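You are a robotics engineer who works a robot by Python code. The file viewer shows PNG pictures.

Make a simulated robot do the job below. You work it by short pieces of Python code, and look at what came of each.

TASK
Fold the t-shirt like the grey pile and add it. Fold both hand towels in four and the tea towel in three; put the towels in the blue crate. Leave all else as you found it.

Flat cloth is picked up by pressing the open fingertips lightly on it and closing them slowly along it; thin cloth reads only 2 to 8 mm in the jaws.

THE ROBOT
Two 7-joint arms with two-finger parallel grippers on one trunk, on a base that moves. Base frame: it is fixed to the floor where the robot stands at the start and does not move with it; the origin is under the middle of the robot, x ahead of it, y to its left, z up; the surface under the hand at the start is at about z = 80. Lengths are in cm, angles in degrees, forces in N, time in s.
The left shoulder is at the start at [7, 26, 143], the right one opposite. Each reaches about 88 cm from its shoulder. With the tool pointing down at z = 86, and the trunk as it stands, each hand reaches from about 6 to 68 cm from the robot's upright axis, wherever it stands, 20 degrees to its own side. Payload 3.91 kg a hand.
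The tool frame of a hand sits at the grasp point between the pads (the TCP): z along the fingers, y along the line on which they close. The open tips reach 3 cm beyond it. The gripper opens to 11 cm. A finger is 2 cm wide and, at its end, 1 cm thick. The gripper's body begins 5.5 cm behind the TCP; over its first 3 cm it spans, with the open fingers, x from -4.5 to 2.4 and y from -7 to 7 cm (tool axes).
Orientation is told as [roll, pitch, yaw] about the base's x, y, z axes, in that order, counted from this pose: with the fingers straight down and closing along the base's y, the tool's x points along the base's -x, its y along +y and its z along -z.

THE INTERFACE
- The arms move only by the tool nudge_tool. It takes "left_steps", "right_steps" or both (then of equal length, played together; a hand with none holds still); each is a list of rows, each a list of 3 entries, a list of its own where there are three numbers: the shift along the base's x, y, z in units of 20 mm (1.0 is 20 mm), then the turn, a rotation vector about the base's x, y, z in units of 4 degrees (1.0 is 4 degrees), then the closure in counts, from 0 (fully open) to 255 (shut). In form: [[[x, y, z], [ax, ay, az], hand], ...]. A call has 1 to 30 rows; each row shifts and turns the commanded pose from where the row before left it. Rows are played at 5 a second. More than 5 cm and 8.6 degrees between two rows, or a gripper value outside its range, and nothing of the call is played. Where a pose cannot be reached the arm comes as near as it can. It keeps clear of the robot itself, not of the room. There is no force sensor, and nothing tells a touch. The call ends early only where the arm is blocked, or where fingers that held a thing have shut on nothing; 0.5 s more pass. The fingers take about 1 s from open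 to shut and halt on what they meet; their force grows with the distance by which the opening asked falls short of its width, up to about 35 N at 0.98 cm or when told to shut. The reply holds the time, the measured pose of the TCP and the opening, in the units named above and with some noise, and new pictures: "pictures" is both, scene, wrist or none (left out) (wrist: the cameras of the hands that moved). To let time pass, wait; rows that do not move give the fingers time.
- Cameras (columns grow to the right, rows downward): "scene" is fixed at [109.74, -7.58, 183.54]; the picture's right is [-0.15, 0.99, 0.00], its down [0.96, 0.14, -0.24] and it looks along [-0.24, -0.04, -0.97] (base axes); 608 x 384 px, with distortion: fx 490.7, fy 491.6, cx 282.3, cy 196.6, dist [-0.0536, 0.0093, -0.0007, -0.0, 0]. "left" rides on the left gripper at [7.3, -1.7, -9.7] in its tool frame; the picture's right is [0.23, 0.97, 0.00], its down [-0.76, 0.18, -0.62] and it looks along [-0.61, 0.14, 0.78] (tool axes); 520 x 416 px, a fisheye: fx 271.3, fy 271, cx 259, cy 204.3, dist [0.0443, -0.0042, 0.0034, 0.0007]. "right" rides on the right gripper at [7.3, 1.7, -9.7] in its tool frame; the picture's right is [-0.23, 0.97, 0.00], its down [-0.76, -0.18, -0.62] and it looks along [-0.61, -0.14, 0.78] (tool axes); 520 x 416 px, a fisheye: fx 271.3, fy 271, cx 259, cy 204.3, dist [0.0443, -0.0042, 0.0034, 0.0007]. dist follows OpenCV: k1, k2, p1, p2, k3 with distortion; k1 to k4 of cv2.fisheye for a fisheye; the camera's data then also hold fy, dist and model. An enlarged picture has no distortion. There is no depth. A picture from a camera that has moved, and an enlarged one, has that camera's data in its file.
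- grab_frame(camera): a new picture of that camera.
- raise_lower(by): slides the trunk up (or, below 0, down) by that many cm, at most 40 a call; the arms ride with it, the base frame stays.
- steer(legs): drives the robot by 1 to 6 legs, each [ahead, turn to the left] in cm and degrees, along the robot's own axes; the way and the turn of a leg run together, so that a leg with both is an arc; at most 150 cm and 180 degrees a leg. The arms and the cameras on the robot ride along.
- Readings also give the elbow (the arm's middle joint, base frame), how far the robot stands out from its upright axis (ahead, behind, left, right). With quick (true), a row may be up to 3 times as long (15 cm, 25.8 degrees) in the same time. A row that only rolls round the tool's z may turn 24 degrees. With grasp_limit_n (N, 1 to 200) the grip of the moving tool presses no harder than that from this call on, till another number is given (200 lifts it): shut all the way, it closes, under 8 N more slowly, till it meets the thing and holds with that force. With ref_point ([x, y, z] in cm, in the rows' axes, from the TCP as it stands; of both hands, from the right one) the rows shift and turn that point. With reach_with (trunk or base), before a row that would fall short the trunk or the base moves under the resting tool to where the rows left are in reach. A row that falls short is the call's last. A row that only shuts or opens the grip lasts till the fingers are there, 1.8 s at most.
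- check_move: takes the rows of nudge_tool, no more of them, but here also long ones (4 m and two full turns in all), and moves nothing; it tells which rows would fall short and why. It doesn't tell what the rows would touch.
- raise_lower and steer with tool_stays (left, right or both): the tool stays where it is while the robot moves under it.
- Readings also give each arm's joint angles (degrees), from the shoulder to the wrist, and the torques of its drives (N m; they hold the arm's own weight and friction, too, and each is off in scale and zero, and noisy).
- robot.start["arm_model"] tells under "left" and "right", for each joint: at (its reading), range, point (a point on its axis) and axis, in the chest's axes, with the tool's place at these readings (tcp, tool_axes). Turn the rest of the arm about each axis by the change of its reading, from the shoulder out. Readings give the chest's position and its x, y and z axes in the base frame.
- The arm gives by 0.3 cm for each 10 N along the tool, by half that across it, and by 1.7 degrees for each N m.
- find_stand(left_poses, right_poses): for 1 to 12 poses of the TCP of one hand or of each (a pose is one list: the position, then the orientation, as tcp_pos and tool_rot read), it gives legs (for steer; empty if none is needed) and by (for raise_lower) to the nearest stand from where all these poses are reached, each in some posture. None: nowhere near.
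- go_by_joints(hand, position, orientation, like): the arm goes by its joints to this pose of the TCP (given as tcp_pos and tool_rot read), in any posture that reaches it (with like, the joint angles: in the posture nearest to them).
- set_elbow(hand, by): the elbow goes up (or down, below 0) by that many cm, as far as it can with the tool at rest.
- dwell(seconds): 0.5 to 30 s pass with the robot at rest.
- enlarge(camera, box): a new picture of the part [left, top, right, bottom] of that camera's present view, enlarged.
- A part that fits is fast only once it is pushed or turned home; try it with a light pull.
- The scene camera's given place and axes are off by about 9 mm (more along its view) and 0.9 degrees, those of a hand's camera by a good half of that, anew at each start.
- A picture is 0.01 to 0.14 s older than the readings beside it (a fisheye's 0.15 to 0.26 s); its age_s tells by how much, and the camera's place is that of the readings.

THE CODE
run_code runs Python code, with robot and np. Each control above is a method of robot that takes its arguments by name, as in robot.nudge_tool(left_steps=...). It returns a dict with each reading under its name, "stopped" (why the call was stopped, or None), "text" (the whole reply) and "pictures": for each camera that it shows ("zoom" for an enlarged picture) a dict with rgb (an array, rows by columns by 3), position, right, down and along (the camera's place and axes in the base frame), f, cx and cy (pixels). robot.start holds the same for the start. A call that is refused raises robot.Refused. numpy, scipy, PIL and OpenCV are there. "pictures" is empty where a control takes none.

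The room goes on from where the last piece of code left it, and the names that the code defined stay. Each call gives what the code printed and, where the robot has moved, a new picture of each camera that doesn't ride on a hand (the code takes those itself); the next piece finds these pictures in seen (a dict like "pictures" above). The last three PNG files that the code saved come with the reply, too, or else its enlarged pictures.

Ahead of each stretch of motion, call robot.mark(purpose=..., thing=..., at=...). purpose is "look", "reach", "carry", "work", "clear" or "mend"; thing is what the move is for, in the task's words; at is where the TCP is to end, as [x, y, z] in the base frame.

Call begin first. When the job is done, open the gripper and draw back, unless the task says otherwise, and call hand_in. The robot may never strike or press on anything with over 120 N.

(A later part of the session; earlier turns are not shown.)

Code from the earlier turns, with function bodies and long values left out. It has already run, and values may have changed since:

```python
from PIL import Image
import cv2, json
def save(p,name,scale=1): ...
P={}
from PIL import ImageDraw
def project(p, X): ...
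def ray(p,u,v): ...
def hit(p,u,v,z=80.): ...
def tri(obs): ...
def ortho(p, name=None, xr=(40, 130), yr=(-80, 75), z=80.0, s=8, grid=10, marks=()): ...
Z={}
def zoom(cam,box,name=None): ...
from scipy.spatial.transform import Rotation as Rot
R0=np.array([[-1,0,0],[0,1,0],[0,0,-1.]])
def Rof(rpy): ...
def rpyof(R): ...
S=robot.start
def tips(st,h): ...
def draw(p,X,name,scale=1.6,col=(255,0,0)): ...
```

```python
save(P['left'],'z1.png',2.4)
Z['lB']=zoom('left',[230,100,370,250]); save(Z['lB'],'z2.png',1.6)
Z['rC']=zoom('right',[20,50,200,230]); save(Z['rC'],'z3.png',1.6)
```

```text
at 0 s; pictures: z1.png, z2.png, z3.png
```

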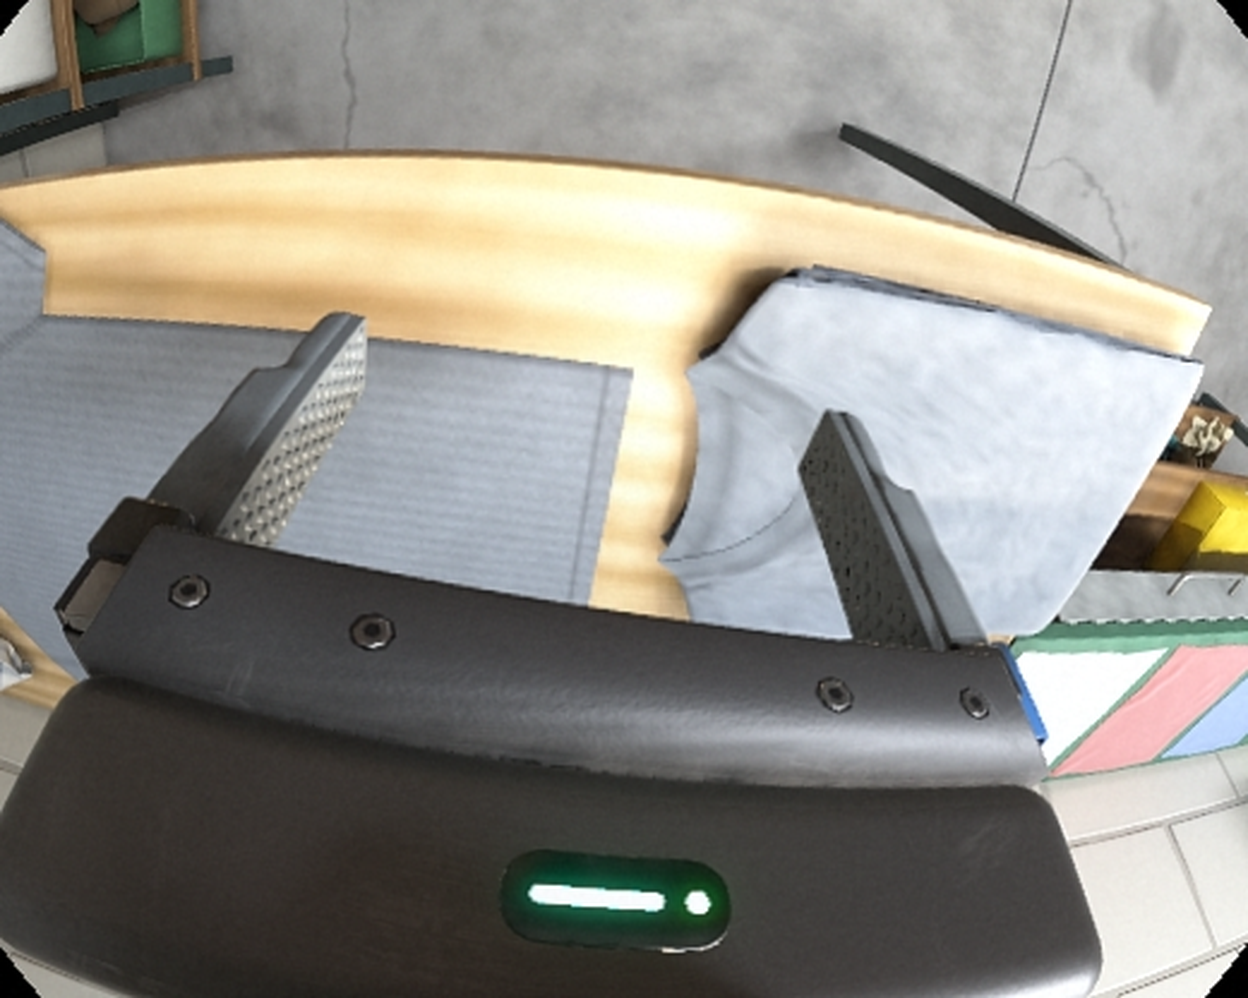

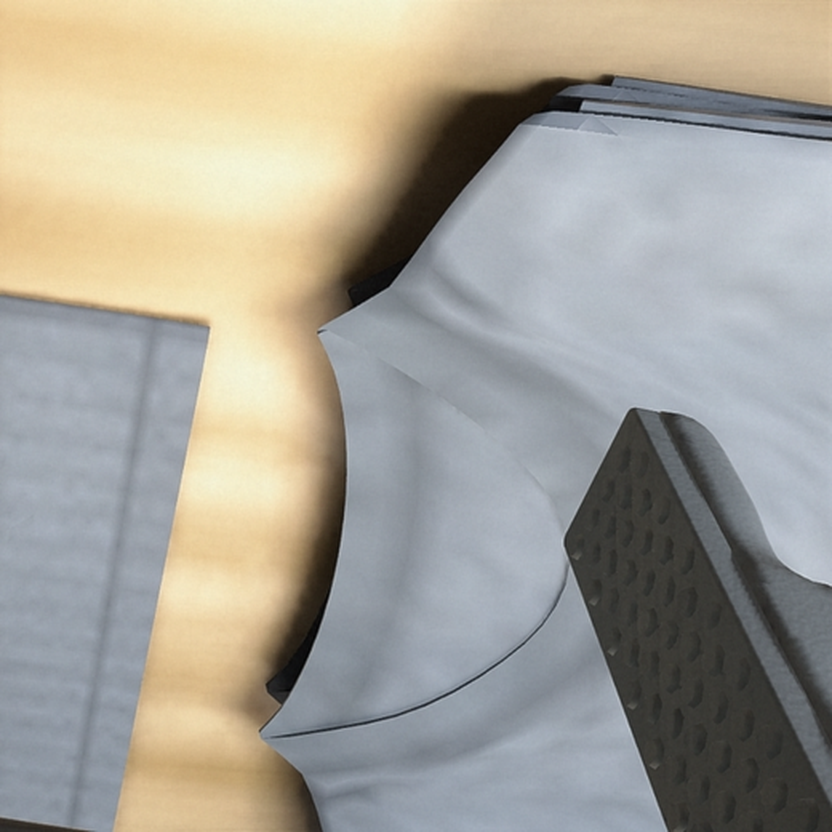

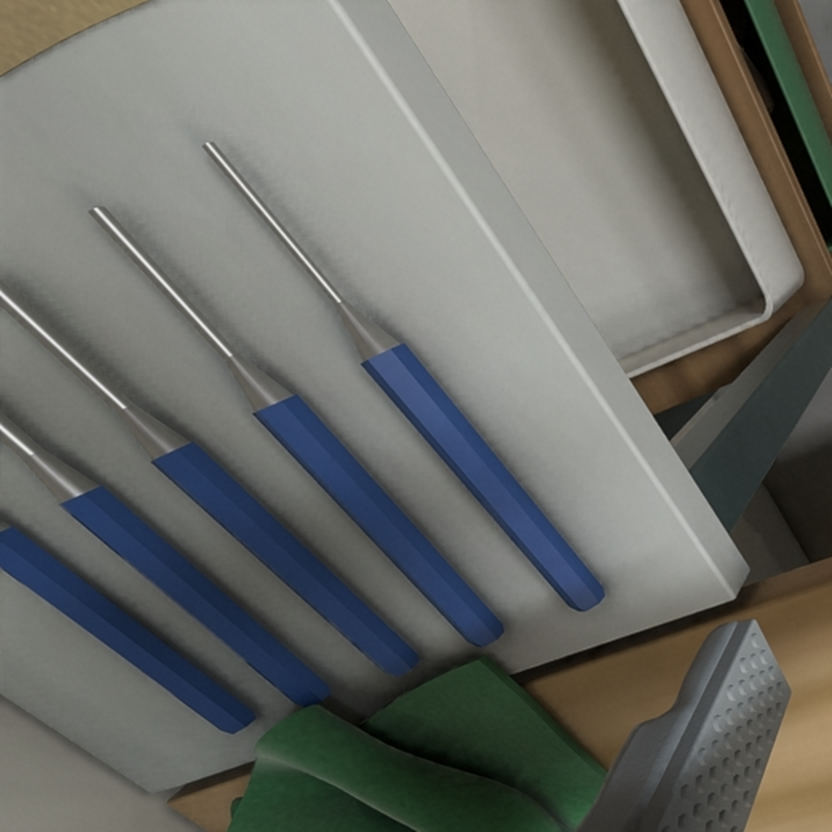

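```python
from scipy.optimize import least_squares
CAL={'scene':np.zeros(6),'left':np.zeros(6),'right':np.zeros(6)}
def corr(p,cam,cal=None):
    c=(cal or CAL)[cam]
    R=np.array([p['right'],p['down'],p['along']],float).T
    U,_,Vt=np.linalg.svd(R); R=U@Vt
    q=dict(p); q['position']=np.array(p['position'],float)+R@c[:3]
    R2=R@Rot.from_rotvec(np.radians(c[3:])).as_matrix()
    q['right'],q['down'],q['along']=R2[:,0],R2[:,1],R2[:,2]
    return q
def px(u,v,s): return (u/s-.5,v/s-.5)
OBS=[]
def ob(cam,p,s,**k):
    for n,(u,v) in k.items(): OBS.append((cam,p,n,px(u,v,s)))
ob('scene',Z['sA'],1.5,C=(747,287),B=(680,414))
ob('scene',Z['sB'],2,A=(521,229),F1=(595,192),F2=(636,514))
ob('scene',Z['sC'],1.5,D1=(700,94),D2=(601,90),E=(527,426),G=(793,467),T=(20,458))
ob('scene',Z['fl'],2,Lpf=(787,570),Lpb=(790,470),Lmf=(165,482))
ob('scene',Z['fr'],2,Rmf=(300,517),Rmb=(321,430),Rpf=(881,603))
ob('left',P['left'],2.4,C=(46,253),B=(44,315),Lmb=(365,319),Lmf=(366,385))
ob('left',Z['lB'],1.6,A=(209,326),F1=(318,332),F2=(260,737),Lpb=(632,408),Lpf=(565,545))
ob('right',Z['s'],1.6,C=(674,330),Rpb=(422,362),Rpf=(418,450))
ob('right',Z['rC'],1.6,D1=(208,146),D2=(95,210),E=(483,657),G=(733,598),T=(168,800),Rmb=(753,620),Rmf=(790,692))
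KN={}
def tippt(st,h,sy,sx,hw=0.9,tz=3.):
    R=Rof(st[h+'_tool_rot']); return np.array(st[h+'_tcp_pos'])+R@np.array([sx*hw,sy*st[h+'_grip_width']/2,tz])
free=['A','B','C','F1','F2','D1','D2','E','G','T']
x0=np.concatenate([np.zeros(18),[0.9,3.0]]+[hit(o[1],*o[3]) for n in free for o in OBS if o[2]==n and o[0]=='scene'])
def res(x,show=False):
    cal={'scene':x[:6],'left':x[6:12],'right':x[12:18]}
    X={n:x[20+3*i:23+3*i] for i,n in enumerate(free)}
    for H,h in (('L','left'),('R','right')):
        for a,sy in (('p',1),('m',-1)):
            for b,sx in (('f',-1),('b',1)): X[H+a+b]=tippt(S,h,sy,sx,x[18],x[19])
    r=[]
    for cam,p,n,uv in OBS:
        q=corr(p,cam,cal); d=ray(q,*uv); v=X[n]-q['position']; e=np.cross(d,v)
        sig=0.06+0.002*np.linalg.norm(v)*(0.3 if cam=='scene' else 1)
        r+=list(e/sig)
        if show: print(cam,n,np.round(np.linalg.norm(e),2),np.round(X[n],2))
    r+=list(x[:3]/0.8)+list(x[3:6]/0.8)+list(x[6:9]/0.45)+list(x[9:12]/0.45)+list(x[12:15]/.45)+list(x[15:18]/.45)+[(x[18]-0.95)/0.1,(x[19]-3)/0.08]
    r+=[(X['A'][2]-X['B'][2])/0.1,(X['A'][2]-X['C'][2])/0.15,(X['A'][2]-0.3-X['T'][2])/0.2]
    return np.array(r)
sol=least_squares(res,x0); res(sol.x,True); print(np.round(sol.x[:20],2),sol.cost)
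CAL={'scene':sol.x[:6],'left':sol.x[6:12],'right':sol.x[12:18]}
```

```text
scene C 0.08 [66.28 -7.2  80.04]
scene B 0.03 [70.93 -8.65 80.05]
scene A 0.05 [68.2  32.57 80.05]
scene F1 0.0 [66.73 35.   82.04]
scene F2 0.0 [81.03 37.3  82.15]
scene D1 0.02 [ 48.55 -44.4   80.57]
scene D2 0.02 [ 49.03 -48.61  80.58]
scene E 0.08 [ 64.72 -48.27  80.23]
scene G 0.09 [ 64.59 -37.28  79.91]
scene T 0.01 [ 69.1  -68.92  79.72]
scene Lpf 0.05 [ 59.49  34.39 100.65]
scene Lpb 0.05 [ 57.61  34.39 100.65]
scene Lmf 0.12 [ 59.45  23.4  100.63]
scene Rmf 0.07 [ 60.94 -30.6   92.07]
scene Rmb 0.03 [ 59.06 -30.6   92.07]
scene Rpf 0.13 [ 60.94 -19.6   92.07]
left C 0.02 [66.28 -7.2  80.04]
left B 0.05 [70.93 -8.65 80.05]
left Lmb 0.05 [ 57.57  23.4  100.63]
left Lmf 0.07 [ 59.45  23.4  100.63]
left A 0.05 [68.2  32.57 80.05]
left F1 0.0 [66.73 35.   82.04]
left F2 0.0 [81.03 37.3  82.15]
left Lpb 0.02 [ 57.61  34.39 100.65]
left Lpf 0.03 [ 59.49  34.39 100.65]
right C 0.09 [66.28 -7.2  80.04]
right Rpb 0.05 [ 59.06 -19.6   92.07]
right Rpf 0.05 [ 60.94 -19.6   92.07]
right D1 0.02 [ 48.55 -44.4   80.57]
right D2 0.02 [ 49.03 -48.61  80.58]
right E 0.08 [ 64.72 -48.27  80.23]
right G 0.08 [ 64.59 -37.28  79.91]
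right T 0.03 [ 69.1  -68.92  79.72]
right Rmb 0.02 [ 59.06 -30.6   92.07]
right Rmf 0.02 [ 60.94 -30.6   92.07]
[ 0.17 -0.72 -0.81  0.43  0.62 -0.39  0.63  0.13 -0.38  0.08  0.06 -0.03
 -0.63 -0.34 -0.22  0.27 -0.16 -0.22  0.94  3.02] 8.66161779991954
at 0 s; pictures: none, as the robot has not moved
```

```python
ZT=79.8
def grab(cam):
    return corr(robot.grab_frame(camera=cam)['pictures'][cam],cam)
def zoomc(cam,box):
    return corr(robot.enlarge(camera=cam,box=[int(b) for b in box])['pictures']['zoom'],cam)
def mosaic(name=None,xr=(50,130),yr=(-75,65),z=80.,s=9,grid=10,marks=(),tiles=(2,2),cam='scene',lab=None):
    # sharp top-down map of a region, from enlarged scene pictures
    H=int((xr[1]-xr[0])*s); W=int((yr[1]-yr[0])*s)
    xs=xr[0]+(np.arange(H)+.5)/s; ys=yr[0]+(np.arange(W)+.5)/s
    Y,X=np.meshgrid(ys,xs); Wd=np.stack([X,Y,np.full_like(X,z)],-1)
    base=grab(cam); hh,ww=base['rgb'].shape[:2]
    uv0=project(base,Wd).astype(np.float32)
    out=cv2.remap(base['rgb'].astype(np.uint8),uv0[...,0],uv0[...,1],cv2.INTER_CUBIC)
    inside=(uv0[...,0]>=0)&(uv0[...,0]<ww)&(uv0[...,1]>=0)&(uv0[...,1]<hh)
    ref=cv2.GaussianBlur(out.astype(np.float32),(0,0),6)
    for i in range(tiles[0]):
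        for j in range(tiles[1]):
            sl=(slice(i*H//tiles[0],(i+1)*H//tiles[0]),slice(j*W//tiles[1],(j+1)*W//tiles[1]))
            m=inside[sl]
            if m.sum()<100: continue
            u=uv0[sl][m]
            box=[max(0,u[:,0].min()-3),max(0,u[:,1].min()-3),min(ww,u[:,0].max()+3),min(hh,u[:,1].max()+3)]
            try: p=zoomc(cam,box)
            except Exception as e: print(e); continue
            uv=project(p,Wd[sl]).astype(np.float32); h2,w2=p['rgb'].shape[:2]
            im=cv2.remap(p['rgb'].astype(np.uint8),uv[...,0],uv[...,1],cv2.INTER_CUBIC)
            ok=(uv[...,0]>=0)&(uv[...,0]<w2-1)&(uv[...,1]>=0)&(uv[...,1]<h2-1)
            mm=ok&m
            g=out[sl][mm].astype(float).mean(0)/np.maximum(im[mm].astype(float).mean(0),1)
            im=np.clip(im*g,0,255).astype(np.uint8)
            out[sl][ok]=im[ok]
    if name: annotate(out,name,xr,yr,s,grid,marks)
    return out
def annotate(im,name,xr,yr,s,grid=10,marks=()):
    I=Image.fromarray(im); D=ImageDraw.Draw(I,'RGBA')
    if grid:
        for x in np.arange(np.ceil(xr[0]/grid)*grid,xr[1],grid):
            D.line([(0,(x-xr[0])*s),(I.width,(x-xr[0])*s)],fill=(255,0,0,55)); D.text((2,(x-xr[0])*s),'%g'%x,fill=(255,0,0,255))
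        for y in np.arange(np.ceil(yr[0]/grid)*grid,yr[1],grid):
            D.line([((y-yr[0])*s,0),((y-yr[0])*s,I.height)],fill=(255,0,0,55)); D.text(((y-yr[0])*s+2,2),'%g'%y,fill=(255,0,0,255))
    for m in marks:
        u,v=(m[1]-yr[0])*s,(m[0]-xr[0])*s; D.ellipse([u-4,v-4,u+4,v+4],outline=(255,0,255,255),width=2)
    I.save(name)
M0=mosaic('m.png',tiles=(2,3))
PL0=corr(P['left'],'left'); PR0=corr(P['right'],'right'); PS0=corr(P['scene'],'scene')
ortho(PL0,'o_left.png',xr=(45,95),yr=(20,85),z=82.1,s=14,grid=5)
# robot base outline
for z in (20,25,30,35):
    print(z,np.round(hit(PS0,343,14,z),1),np.round(hit(PS0,267,35,z),1),np.round(hit(PS0,410,45,z),1),np.round(hit(PS0,335,83,z),1))
```

```text
20 [-8.6  0.5 20. ] [  5.2 -27.   20. ] [ 0.7 27.4 20. ] [21.2  1.  20. ]
25 [-5.   0.3 25. ] [  8.4 -26.4  25. ] [ 4.  26.3 25. ] [23.9  0.7 25. ]
30 [-1.4  0.  30. ] [ 11.6 -25.9  30. ] [ 7.3 25.2 30. ] [26.5  0.5 30. ]
35 [ 2.2 -0.2 35. ] [ 14.7 -25.3  35. ] [10.6 24.2 35. ] [29.2  0.2 35. ]
at 0 s; pictures: m.png, o_left.png
```

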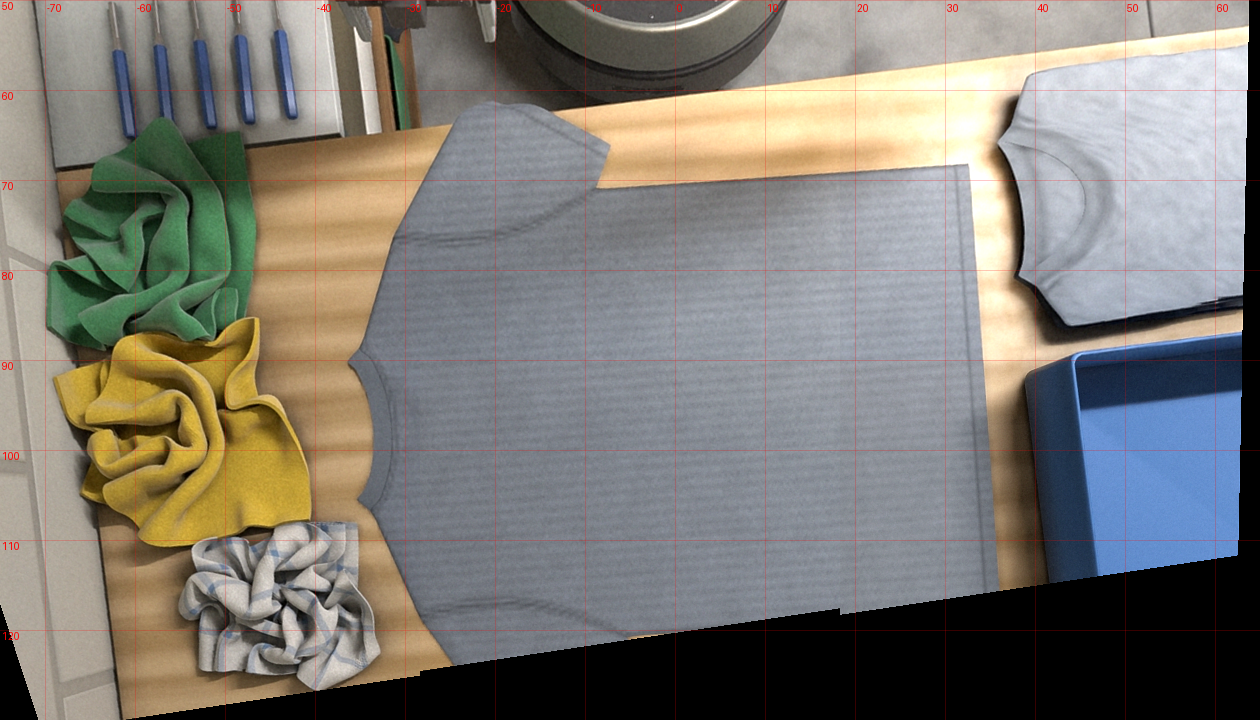

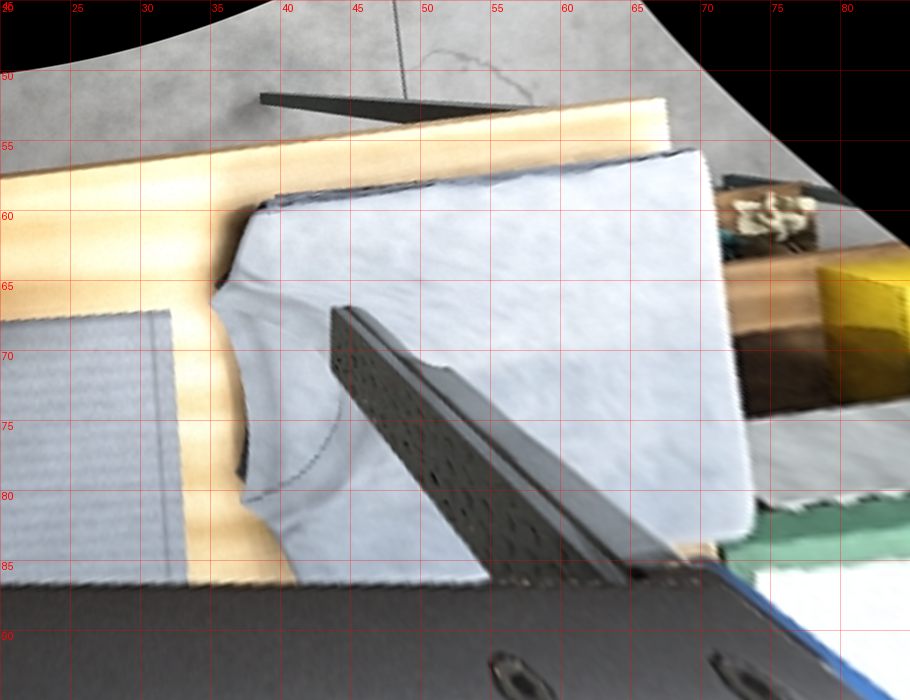

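```python
AM=S['arm_model']
def rodr(a,t):
    K=np.array([[0,-a[2],a[1]],[a[2],0,-a[0]],[-a[1],a[0],0]]); return np.eye(3)+np.sin(t)*K+(1-np.cos(t))*K@K
MOD={}
for h in AM:
    m=AM[h]; ax=np.array(m['axis']); ax/=np.linalg.norm(ax,axis=1)[:,None]
    T=np.array(m['tool_axes']).T; U,_,Vt=np.linalg.svd(T)
    MOD[h]=dict(at=np.array(m['at']),lo=np.array(m['range'])[:,0],hi=np.array(m['range'])[:,1],pt=np.array(m['point']),ax=ax,tcp=np.array(m['tcp']),T=U@Vt)
def fk(h,q,full=False):
    m=MOD[h]; R=np.eye(3); t=np.zeros(3); pts=[]; axs=[]
    for i in range(7):
        pts.append(R@m['pt'][i]+t); axs.append(R@m['ax'][i])
        Ri=rodr(m['ax'][i],np.radians(q[i]-m['at'][i])); ti=m['pt'][i]-Ri@m['pt'][i]
        t=R@ti+t; R=R@Ri
    p=R@m['tcp']+t; Rt=R@m['T']
    return (p,Rt,np.array(pts),np.array(axs)) if full else (p,Rt)
def Rz(d): return Rot.from_euler('z',d,degrees=True).as_matrix()
def ik(h,p,R,q0,stand,it=60,center=0.0):
    # stand=(x,y,heading,chest z)
    Rc=Rz(stand[2]); pc=Rc.T@(np.array(p)-np.array([stand[0],stand[1],stand[3]])); Rt=Rc.T@R
    m=MOD[h]; q=np.array(q0,float); lo=m['lo']+2; hi=m['hi']-2; mid=(lo+hi)/2; rng=(hi-lo)/2
    for k in range(it):
        pp,RR,pts,axs=fk(h,q,True)
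        e=np.r_[pc-pp,Rot.from_matrix(Rt@RR.T).as_rotvec()*20]
        J=np.vstack([np.cross(axs,pp-pts).T,axs.T*20])
        if np.linalg.norm(e)<0.02 and (center==0 or k>6): break
        act=np.ones(7)
        for _ in range(3):
            Jw=J*act; Ji=Jw.T@np.linalg.inv(Jw@Jw.T+1.0*np.eye(6))
            dq=Ji@(e*min(1,8/max(np.linalg.norm(e),1e-9)))
            if center and k<it-10:
                g=-((q-mid)/rng)**5*center*act; dq+=(np.eye(7)-Ji@Jw)@g
            dq=np.degrees(dq); bad=((q+dq<lo)|(q+dq>hi))&(act>0)
            if not bad.any(): break
            act[bad]=0
        q=np.clip(q+dq,lo,hi)
    pp,RR,pts,axs=fk(h,q,True)
    return q,np.linalg.norm(pc-pp),np.degrees(np.linalg.norm(Rot.from_matrix(Rt@RR.T).as_rotvec())),pts@Rc.T+np.array([stand[0],stand[1],stand[3]])
print('foot',hit(PL0,*px(843,130,2.4),3), 'cart',hit(PL0,*px(232,65,2.4),3), hit(PR0,*px(962,20,2),3))
qL=np.array(S['left_joint angles']); qR=np.array(S['right_joint angles'])
for h,q0 in (('left',qL),('right',qR)):
  sg=1 if h=='left' else -1
  for cz in (143,130,120,110):
    out=[]
    for tilt in (-30,0,20,40):
        q=q0.copy(); ok=[]
        for x in list(range(55,100,1)):
            q,e,a,pts=ik(h,[x,25*sg,82.8],Rof([0,-tilt,0]),q,(0,0,0,cz),center=0.1)
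            if e<0.3 and a<1: ok.append(x)
        q=q0.copy()
        for x in list(range(55,5,-2)):
            q,e,a,pts=ik(h,[x,25*sg,82.8],Rof([0,-tilt,0]),q,(0,0,0,cz),center=0.1)
            if e<0.3 and a<1: ok.append(x)
        out.append((tilt,min(ok) if ok else None,max(ok) if ok else None))
    print(h,cz,out)
print(Rof([0,-30,0])[:,2])
```

```text
foot [54.46013449 65.99911754  3.        ] cart [ 62.02552052 -37.3379014    3.        ] [54.49859504 64.38542694  3.        ]
left 143 [(-30, 7, 45), (0, 7, 61), (20, 7, 68), (40, 7, 71)]
left 130 [(-30, 21, 53), (0, 33, 67), (20, 7, 76), (40, 7, 80)]
left 120 [(-30, 33, 55), (0, 43, 70), (20, 47, 78), (40, 39, 84)]
left 110 [(-30, 37, 55), (0, 47, 71), (20, 53, 80), (40, 55, 87)]
right 143 [(-30, 7, 51), (0, 7, 62), (20, 7, 68), (40, 7, 71)]
right 130 [(-30, 57, 59), (0, 15, 70), (20, 7, 76), (40, 7, 80)]
right 120 [(-30, 62, 63), (0, 63, 74), (20, 37, 80), (40, 39, 84)]
right 110 [(-30, None, None), (0, 71, 75), (20, 64, 82), (40, 47, 87)]
[ 0.5        0.        -0.8660254]
at 0 s; pictures: none, as the robot has not moved
```

```python
pb=corr(Z['b'],'scene')
pts=[(715,380),(457,150),(978,170),(500,270),(930,290),(600,355),(830,362)]
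def rr(x): return [np.hypot(*(hit(pb,*px(u,v,1.8),x[0])[:2]-[0.11,0.14]))-x[1] for u,v in pts]
s_=least_squares(rr,[25,22]); print('base top z,r',s_.x,np.round(s_.fun,2))
print('column foot',hit(pb,*px(600,70,1.8),s_.x[0]),hit(pb,*px(850,103,1.8),s_.x[0]))
print('sleeve tip',tri([(corr(Z['sA'],'scene'),*px(374,92,1.5)),(corr(Z['s'],'right'),*px(236,213,1.6))]))
a=zoomc('left',[0,230,70,340]); save(a,'z1.png',1.3); Z['lfar']=a
b=zoomc('right',[450,250,520,350]); save(b,'z2.png',1.3); Z['rfar']=b
c=zoomc('left',[400,230,520,370]); save(c,'z3.png',1.3); Z['lcr']=c
```

```text
base top z,r [24.55964082 23.16941138] [-0.13  0.11 -0.01  0.03 -0.13  0.22 -0.09]
column foot [ -5.79685253 -11.30096992  24.55964082] [-5.97446579 11.30594502 24.55964082]
sleeve tip (array([ 60.11156322, -20.69578876,  77.3588178 ]), [np.float64(0.11555584423886352), np.float64(0.11555584423886203)])
at 0 s; pictures: z1.png, z2.png, z3.png
```

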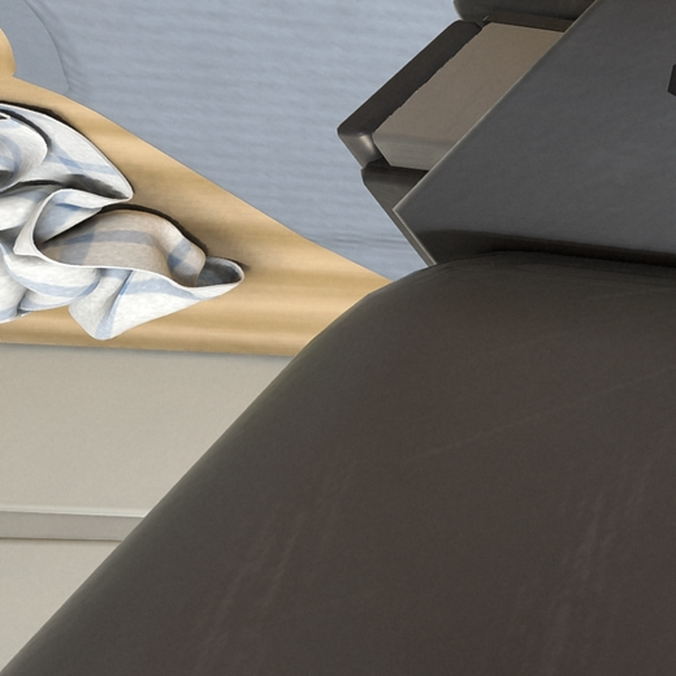

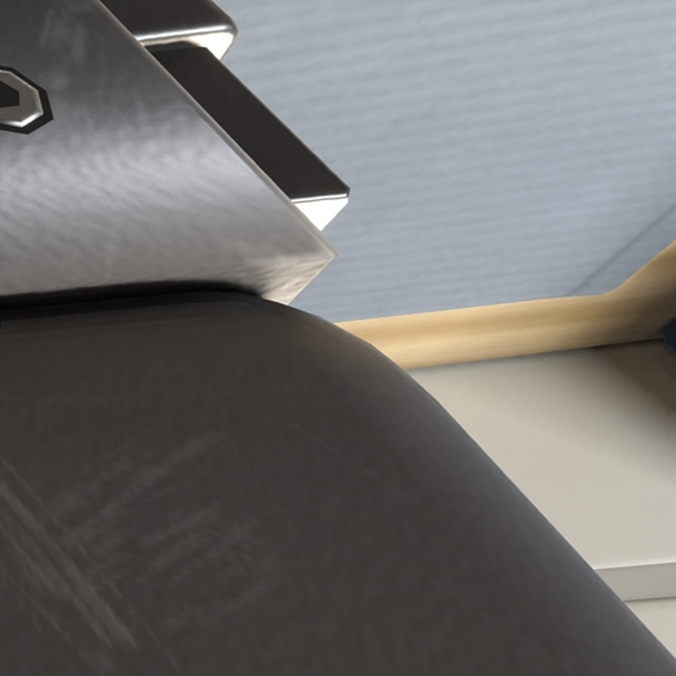

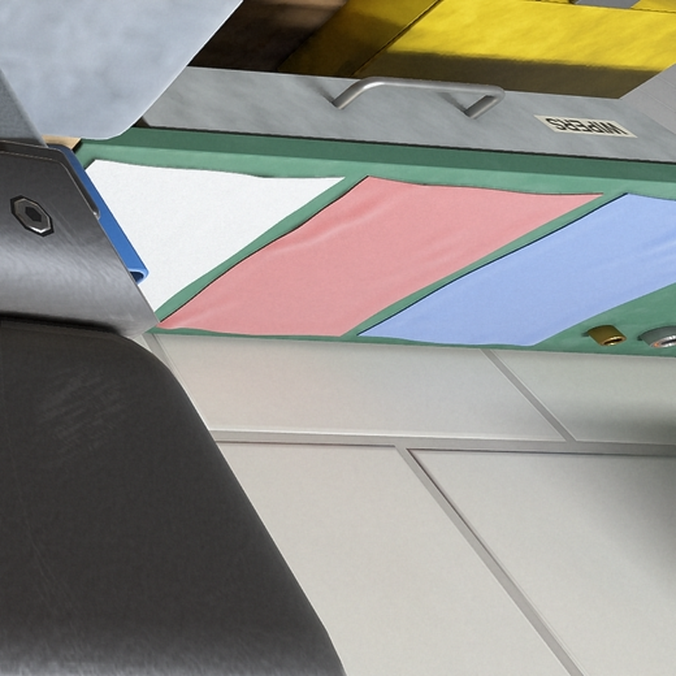

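```python
for n,p,pts in (('L',Z['lfar'],[(5,343),(295,356),(390,280)]),('R',Z['rfar'],[(405,369),(600,346),(605,292),(340,322),(668,340)])):
    for u,v in pts: print(n,np.round(hit(p,*px(u,v,1.3),ZT),1))
print('crate far rim',[np.round(hit(Z['lcr'],*px(147,275,1.3),z),1) for z in (86,88,90)])
print(robot.check_move(right_steps=[[[0,0,1],[0,0,0],0]])['text'])
help(robot.steer); help(robot.nudge_tool)
```

```text
L [137.1 -53.8  79.8]
L [134.8 -36.1  79.8]
L [122.8 -25.8  79.8]
R [125.6  30.7  79.8]
R [124.6  39.6  79.8]
R [117.5  35.9  79.8]
R [118.4  24.4  79.8]
R [124.5  42.7  79.8]
crate far rim [array([94.9, 83.5, 86. ]), array([91.7, 79.5, 88. ]), array([88.6, 75.5, 90. ])]
every row is in reach
Help on function call in module __main__:

call(**given)

Help on function call in module __main__:

call(**given)
at 0 s; pictures: scene
```

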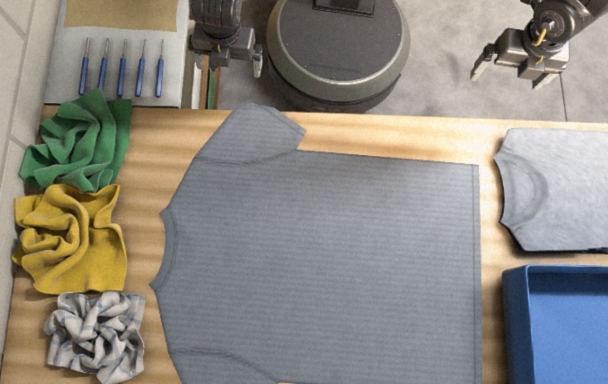

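```python
ST=S
def show(r):
    global ST
    ST=r
    print('t',r['time'],'stopped',r['stopped'],'base',r['robot x, y, heading'],'chest z',r['chest position'][2],'out',r['stands out'])
    for h in('left','right'):
        print(' ',h,r[h+'_tcp_pos'],r[h+'_tool_rot'],'w',r[h+'_grip_width'],'q',r[h+'_joint angles'],'elb',r[h+'_elbow'],'tq',r[h+'_joint torques'])
    return r
robot.mark(purpose='reach',thing='t-shirt',at=[115,-14,95])
r=show(robot.steer(legs=[[52,7]]))
print(r['text'][:200])
PL=grab('left'); PR=grab('right'); save(PL,'l.png',2); save(PR,'r.png',2)
```

```text
t 3.3 stopped None base [51.29, 2.93, 6.5] chest z 143.0 out [64.0, 28.0, 50.0, 32.0]
  left [106.25, 38.32, 103.75] [0.1, -0.1, 6.4] w 10.99 q [83.8, 29.8, -106.3, 74.5, -69.9, -0.2, 135.3] elb [87.5, 49.6, 138.4] tq [33.57, 0.96, 10.25, 0.1, 0.11, -0.23, 0.01]
  right [113.89, -15.15, 95.19] [0.0, -0.1, 6.5] w 10.99 q [30.6, -0.4, -2.0, 68.9, 4.0, -99.6, -1.9] elb [83.2, -19.2, 112.0] tq [21.86, 0.31, 0.92, 8.61, 0.17, 0.05, 0.05]
time: 3.3
left_tcp_pos: [106.25, 38.32, 103.75]
left_tool_rot: [0.1, -0.1, 6.4]
left_grip_width: 10.99
left_joint angles: [83.8, 29.8, -106.3, 74.5, -69.9, -0.2, 135.3]
left_joint torques: [33.57, 0.9
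at 3 s; pictures: scene, l.png, r.png
```

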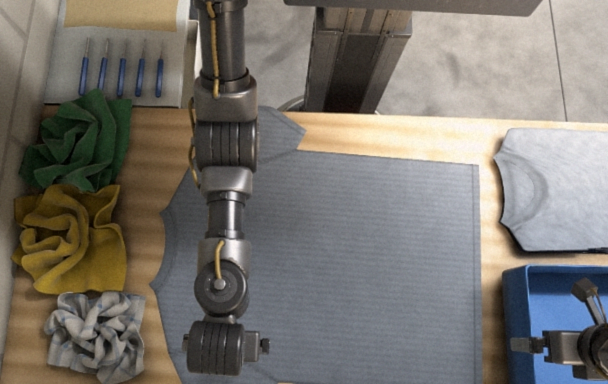

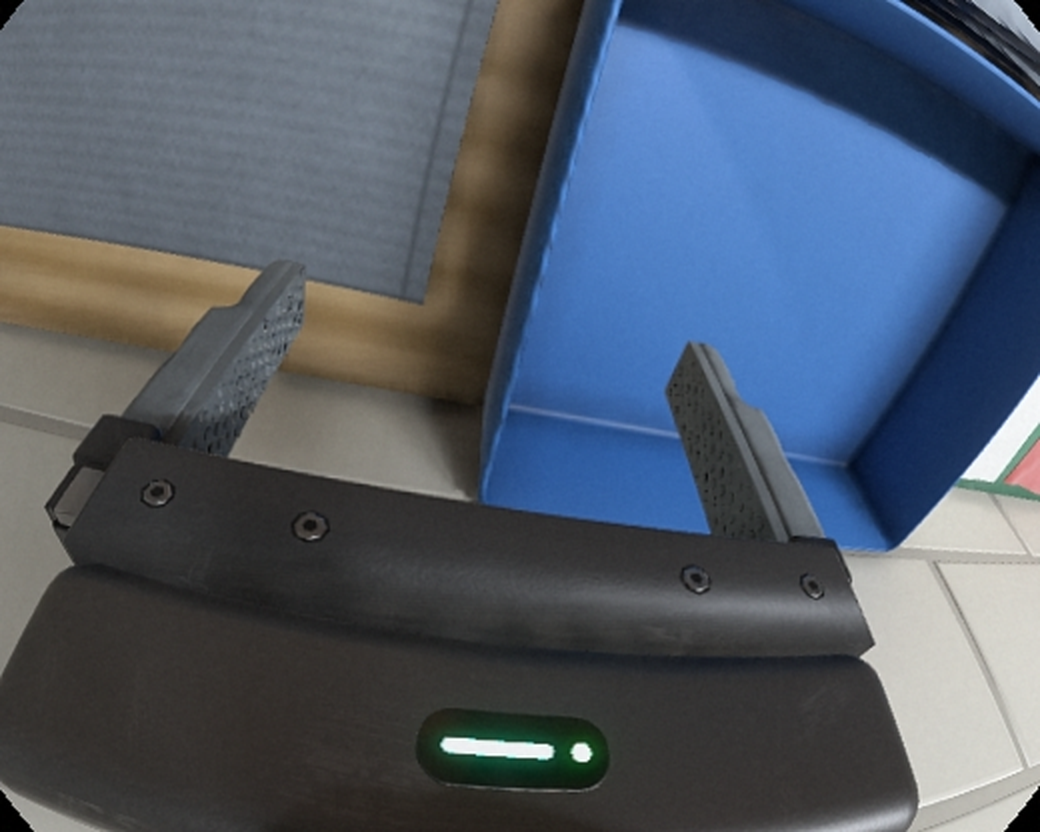

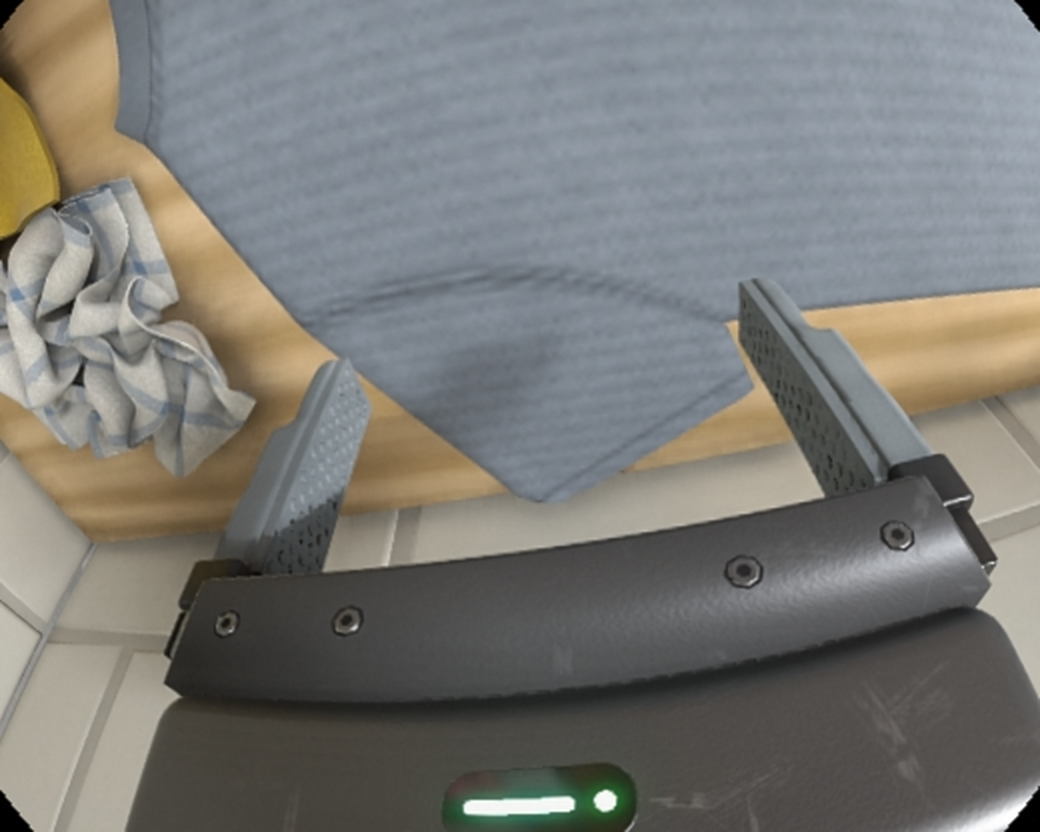

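```python
PL1,PR1=PL,PR
ortho(PL,'o_left.png',xr=(80,135),yr=(10,85),s=14,grid=5)
ortho(PR,'o_right.png',xr=(95,142),yr=(-65,15),s=14,grid=5)
print('hem far',hit(PL,*px(423,303,2),80))
for n,uv in dict(armpit=(725,322),sleeveC=(752,387),tip=(545,502),shoulder=(308,331),collar=(116,129),tea=(131,177)).items(): print(n,np.round(hit(PR,*px(*uv,2),80),2))
print('scene collar',hit(corr(Z['c'],'scene'),*px(263,480,1.6),80.3),'tea',hit(corr(Z['t'],'scene'),*px(871,79,1.8),80))
print(tri([(corr(Z['c'],'scene'),*px(263,480,1.6)),(PR,*px(116,129,2))]))
print(tri([(corr(Z['t'],'scene'),*px(871,79,1.8)),(PR,*px(131,177,2))]))
for uv in [(505,408),(850,465),(1010,205),(617,25)]: print('crate floor',np.round(hit(PL,*px(*uv,2),80.2),1))
for z in (88,90,92): print(z,np.round(hit(PL,*px(485,502,2),z),1),np.round(hit(PL,*px(895,549,2),z),1),np.round(hit(PL,*px(612,2,2),z),1),np.round(hit(PS0,529,266,z),1))
```

```text
hem far [117.54644867  35.86459084  80.        ]
armpit [120.76  -5.46  80.  ]
sleeveC [125.37  -3.22  80.  ]
tip [133.79 -16.36  80.  ]
shoulder [118.82 -28.14  80.  ]
collar [105.41 -35.37  80.  ]
tea [108.09 -35.47  80.  ]
scene collar [105.68250856 -35.28448876  80.3       ] tea [108.07244386 -35.31388576  80.        ]
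(array([105.54306394, -35.37293737,  79.98320679]), [np.float64(0.1286557714870736), np.float64(0.12865577148709)])
(array([108.06940143, -35.24426992,  80.26559726]), [np.float64(0.006040535336990177), np.float64(0.0060405353369981)])
crate floor [124.4  44.3  80.2]
crate floor [119.8  78.5  80.2]
crate floor [91.9 74.7 80.2]
crate floor [96.2 41.3 80.2]
88 [127.1  43.8  88. ] [122.4  83.2  88. ] [95.9 39.5 88. ] [91.1 40.9 88. ]
90 [124.9  43.2  90. ] [120.6  79.6  90. ] [96.1 39.3 90. ] [91.5 39.9 90. ]
92 [122.7  42.7  92. ] [118.7  76.   92. ] [96.4 39.  92. ] [91.8 38.9 92. ]
at 3 s; pictures: o_left.png, o_right.png
```

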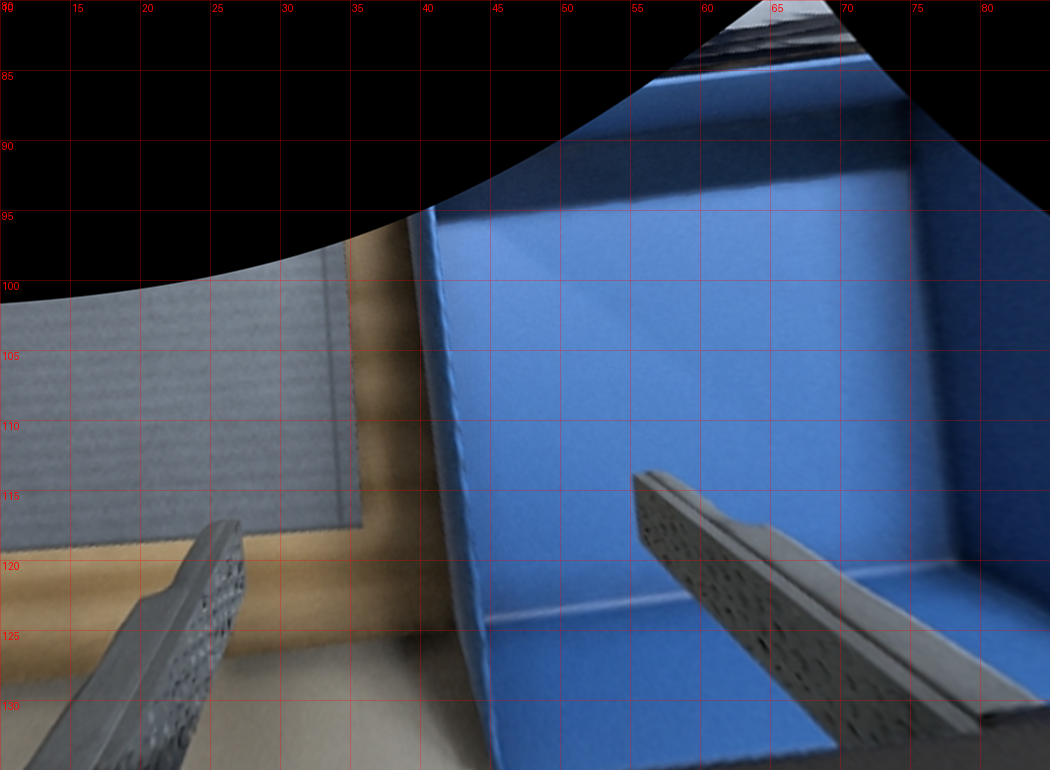

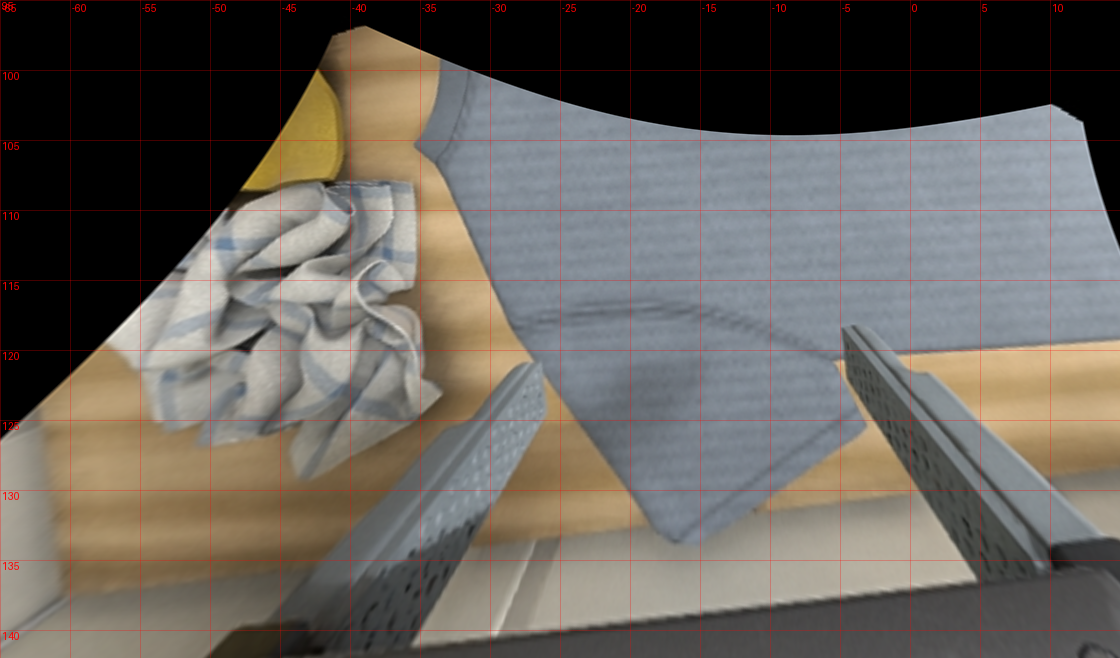

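```python
from scipy.spatial.transform import Slerp
from scipy.interpolate import CubicSpline, PchipInterpolator
CMD={}
def sync(r=None,hands=('left','right'),keepw=True):
    r=r or ST
    for h in hands:
        R=Rof(r[h+'_tool_rot']); w=CMD[h][2] if (h in CMD and keepw) else 11.0
        CMD[h]=(np.array(r[h+'_tcp_pos'],float)+3*R[:,2],R,w)   # tip point, axes, asked opening
sync()
def O(yaw=0,tilt=0,tdir=None):
    # closing line turned by yaw from +y; fingers tilted by 'tilt' toward the heading tdir (default: yaw)
    td=np.radians(yaw if tdir is None else tdir)
    ax=np.array([np.sin(td),-np.cos(td),0])
    return Rot.from_rotvec(ax*np.radians(tilt)).as_matrix()@Rz(yaw)@R0
def cnt(w): return int(np.clip(round(255*(1-w/11.)),0,255))
def rows_of(h,tr,start=None):
    p,R,w=start or CMD[h]; out=[]
    for p2,R2,w2 in tr:
        d=(np.array(p2)-3*R2[:,2])-(p-3*R[:,2]); a=np.degrees(Rot.from_matrix(R2@R.T).as_rotvec())
        out.append([[float(v) for v in d/2],[float(v) for v in a/4],cnt(w2)]); p,R,w=np.array(p2),R2,w2
    return out
def ease(n,a=1,b=1):
    t=np.arange(1,n+1)/n
    if a and b: return 0.5-0.5*np.cos(np.pi*t)
    if a: return 1-np.cos(np.pi/2*t)
    if b: return np.sin(np.pi/2*t)
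    return t
def seg(A,B,n,a=1,b=1):
    sl=Slerp([0,1],Rot.from_matrix([A[1],B[1]]))
    return [(np.array(A[0])+(np.array(B[0])-A[0])*s,sl(min(s,1)).as_matrix(),A[2]+(B[2]-A[2])*s) for s in ease(n,a,b)]
def curve(keys,n,ts=None,a=1,b=1):
    # smooth path through key poses
    Pp=np.array([k[0] for k in keys],float)
    if ts is None:
        d=np.linalg.norm(np.diff(Pp,axis=0),axis=1)
        an=np.array([np.degrees(Rot.from_matrix(keys[i+1][1]@keys[i][1].T).magnitude()) for i in range(len(keys)-1)])
        ts=np.r_[0,np.cumsum(np.maximum(np.maximum(d,an*0.55),0.3))]
    ts=np.array(ts,float); ts=ts/ts[-1]
    f=PchipInterpolator(ts,Pp); sl=Slerp(ts,Rot.from_matrix([k[1] for k in keys]))
    ss=np.clip(ease(n,a,b),0,1)
    return [(f(s),sl(s).as_matrix(),float(np.interp(s,ts,[k[2] for k in keys]))) for s in ss]
def stand(r=None):
    r=r or ST; b=r['robot x, y, heading']; c=r['chest position']; return (c[0],c[1],b[2],c[2])
def mk(L,R_):
    n=max(len(L or []),len(R_ or [])); kw={}
    for h,tr in(('left',L),('right',R_)):
        if tr: kw[h+'_steps']=rows_of(h,list(tr)+[tr[-1]]*(n-len(tr)))
    return kw,n
def check(L=None,R=None):
    kw,n=mk(L,R)
    for k,v in kw.items():
        print(k,'rows',n,'max step %.1f cm %.1f deg'%(max(np.linalg.norm(r[0])*2 for r in v),max(np.linalg.norm(r[1])*4 for r in v)))
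    if n>30:
        g=int(np.ceil(n/30)); idx=list(range(g-1,n,g))
        if idx[-1]!=n-1: idx[-1]=n-1
        pad=lambda t:[ (list(t)+[t[-1]]*(n-len(t)))[i] for i in idx] if t else None
        kw,_=mk(pad(L),pad(R))
    print(robot.check_move(**kw)['text'])
def play(L=None,R=None,quiet=False,**opt):
    global ST
    kw,n=mk(L,R)
    for k,v in kw.items():
        lim=3 if opt.get('quick') else 1
        assert max(np.linalg.norm(r[0])*2 for r in v)<=5*lim,('step',k,max(np.linalg.norm(r[0])*2 for r in v))
    for i in range(0,n,30):
        r=robot.nudge_tool(**{k:v[i:i+30] for k,v in kw.items()},**opt); ST=r
        j=min(i+30,n)-1
        for h,tr in(('left',L),('right',R)):
            if tr: t=tr[min(j,len(tr)-1)]; CMD[h]=(np.array(t[0],float),t[1],t[2])
        if r['stopped']:
            print('STOPPED',r['stopped']); sync(r,[h for h,tr in(('left',L),('right',R)) if tr]); break
    if not quiet: rep(r)
    return r
def rep(r=None):
    global ST
    r=r or ST; ST=r
    print('t',r['time'],'stopped',r['stopped'],'base',r['robot x, y, heading'],'chest z',r['chest position'][2])
    for h in('left','right'):
        R=Rof(r[h+'_tool_rot']); tip=np.array(r[h+'_tcp_pos'])+3*R[:,2]
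        print(' ',h,'tip',np.round(tip,2),'err',np.round(tip-CMD[h][0],2),'rot',r[h+'_tool_rot'],'w',r[h+'_grip_width'],'\n      q',r[h+'_joint angles'],'elb',r[h+'_elbow'],'tq',r[h+'_joint torques'])
def tcp(k): return [round(float(v),1) for v in (np.array(k[0])-3*k[1][:,2])]
SA=3.75; U=np.array([np.cos(np.radians(SA)),np.sin(np.radians(SA)),0]); V=np.array([-U[1],U[0],0]); ZU=np.array([0,0,1.])
H0=np.array([(68.2+117.6)/2,(32.57+35.86)/2,0])
def sh(u,v,z): return H0+U*u+V*v+ZU*z
def uv_(p): d=np.array([p[0],p[1],0])-H0; return np.round([d@U,d@V],2)
print(H0,uv_([117.55,35.86]),uv_([120.76,-5.46]),uv_([70.93,-8.65]),uv_([129.3,-17.3]),uv_([105.5,-35.37]),uv_([90.2,-36.4]))
WP=4.6
GL=(sh(23.3,-1.2-WP/2,ZT),O(SA,20),WP); GR=(np.array([129.0,-17.2,ZT]),O(SA,30),WP)
KL=(GL[0]+ZU*16.5,GL[1],WP); KR=(GR[0]+ZU*16.5,GR[1],WP)
L=seg(CMD['left'],KL,8); R=seg(CMD['right'],KR,8)
check(L,R)
for h,G in(('left',GL),('right',GR)):
    print(h,ik(h,tcp(G),G[1],ST[h+'_joint angles'],stand()[:3]+(130,),center=0.1)[:3])
```

```text
[92.9   34.215  0.   ] [24.7   0.03] [ 25.21 -41.41] [-24.73 -41.34] [ 32.95 -53.79] [  8.02 -70.26] [ -7.31 -70.29]
left_steps rows 8 max step 2.3 cm 3.8 deg
right_steps rows 8 max step 2.7 cm 5.7 deg
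every row is in reach
left (array([  71.82608225,   19.5597936 , -102.97878177,   58.60787676,
        -48.40621874,  -16.68295767,  124.02587153]), np.float64(0.0035415775965327435), np.float64(0.0026188034217670287))
right (array([ 38.54144686,   0.82783952,   2.55548907,  50.72046152,
         1.82967419, -59.25061562,  -1.84563665]), np.float64(0.0003269672028409579), np.float64(0.0006428196418027492))
at 3 s; pictures: scene
```

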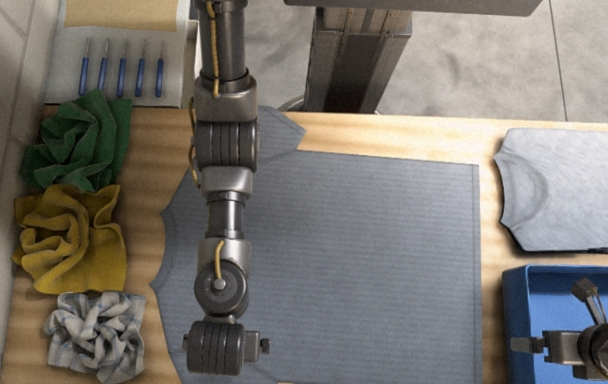

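```python
robot.mark(purpose='reach',thing='t-shirt',at=tcp(GR))
r=play(L,R)
r=robot.raise_lower(by=-13); ST=r; sync(); rep(r)
def look(hs=('left','right'),s=1.7):
    out={}
    for h in hs:
        out[h]=grab(h); save(out[h],h[0]+'.png',s)
    return out
C=look()
```

```text
t 5.6 stopped None base [51.3, 2.93, 6.5] chest z 142.99
  left tip [116.48  32.21  96.22] err [ 0.1  -0.03 -0.08] rot [0.1, -19.8, 3.8] w 4.51 
      q [76.9, 20.9, -106.0, 64.6, -51.1, -15.6, 129.9] elb [89.4, 44.3, 133.9] tq [36.12, 1.23, 9.77, 0.17, 0.45, -0.31, -0.01]
  right tip [129.09 -17.17  96.2 ] err [ 0.09  0.03 -0.1 ] rot [0.1, -29.8, 3.7] w 4.51 
      q [38.0, 0.7, 2.7, 58.1, 2.4, -66.3, -2.5] elb [87.1, -19.8, 115.1] tq [24.43, 0.53, 0.68, 9.66, 0.12, 0.61, 0.02]
t 7.7 stopped None base [51.3, 2.93, 6.5] chest z 129.93
  left tip [116.52  32.21  83.3 ] err [0. 0. 0.] rot [0.1, -19.8, 3.8] w 4.51 
      q [77.7, 20.6, -107.7, 64.8, -50.5, -14.7, 130.8] elb [89.5, 44.1, 121.3] tq [34.86, 0.16, 9.39, -0.29, 0.62, -0.36, -0.03]
  right tip [129.14 -17.15  83.31] err [0. 0. 0.] rot [0.1, -29.8, 3.7] w 4.51 
      q [38.2, 0.7, 2.6, 58.1, 2.5, -66.4, -2.5] elb [87.2, -19.8, 102.1] tq [23.94, 1.05, 0.45, 8.87, 0.08, 0.63, 0.05]
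at 8 s; pictures: scene, l.png, r.png
```

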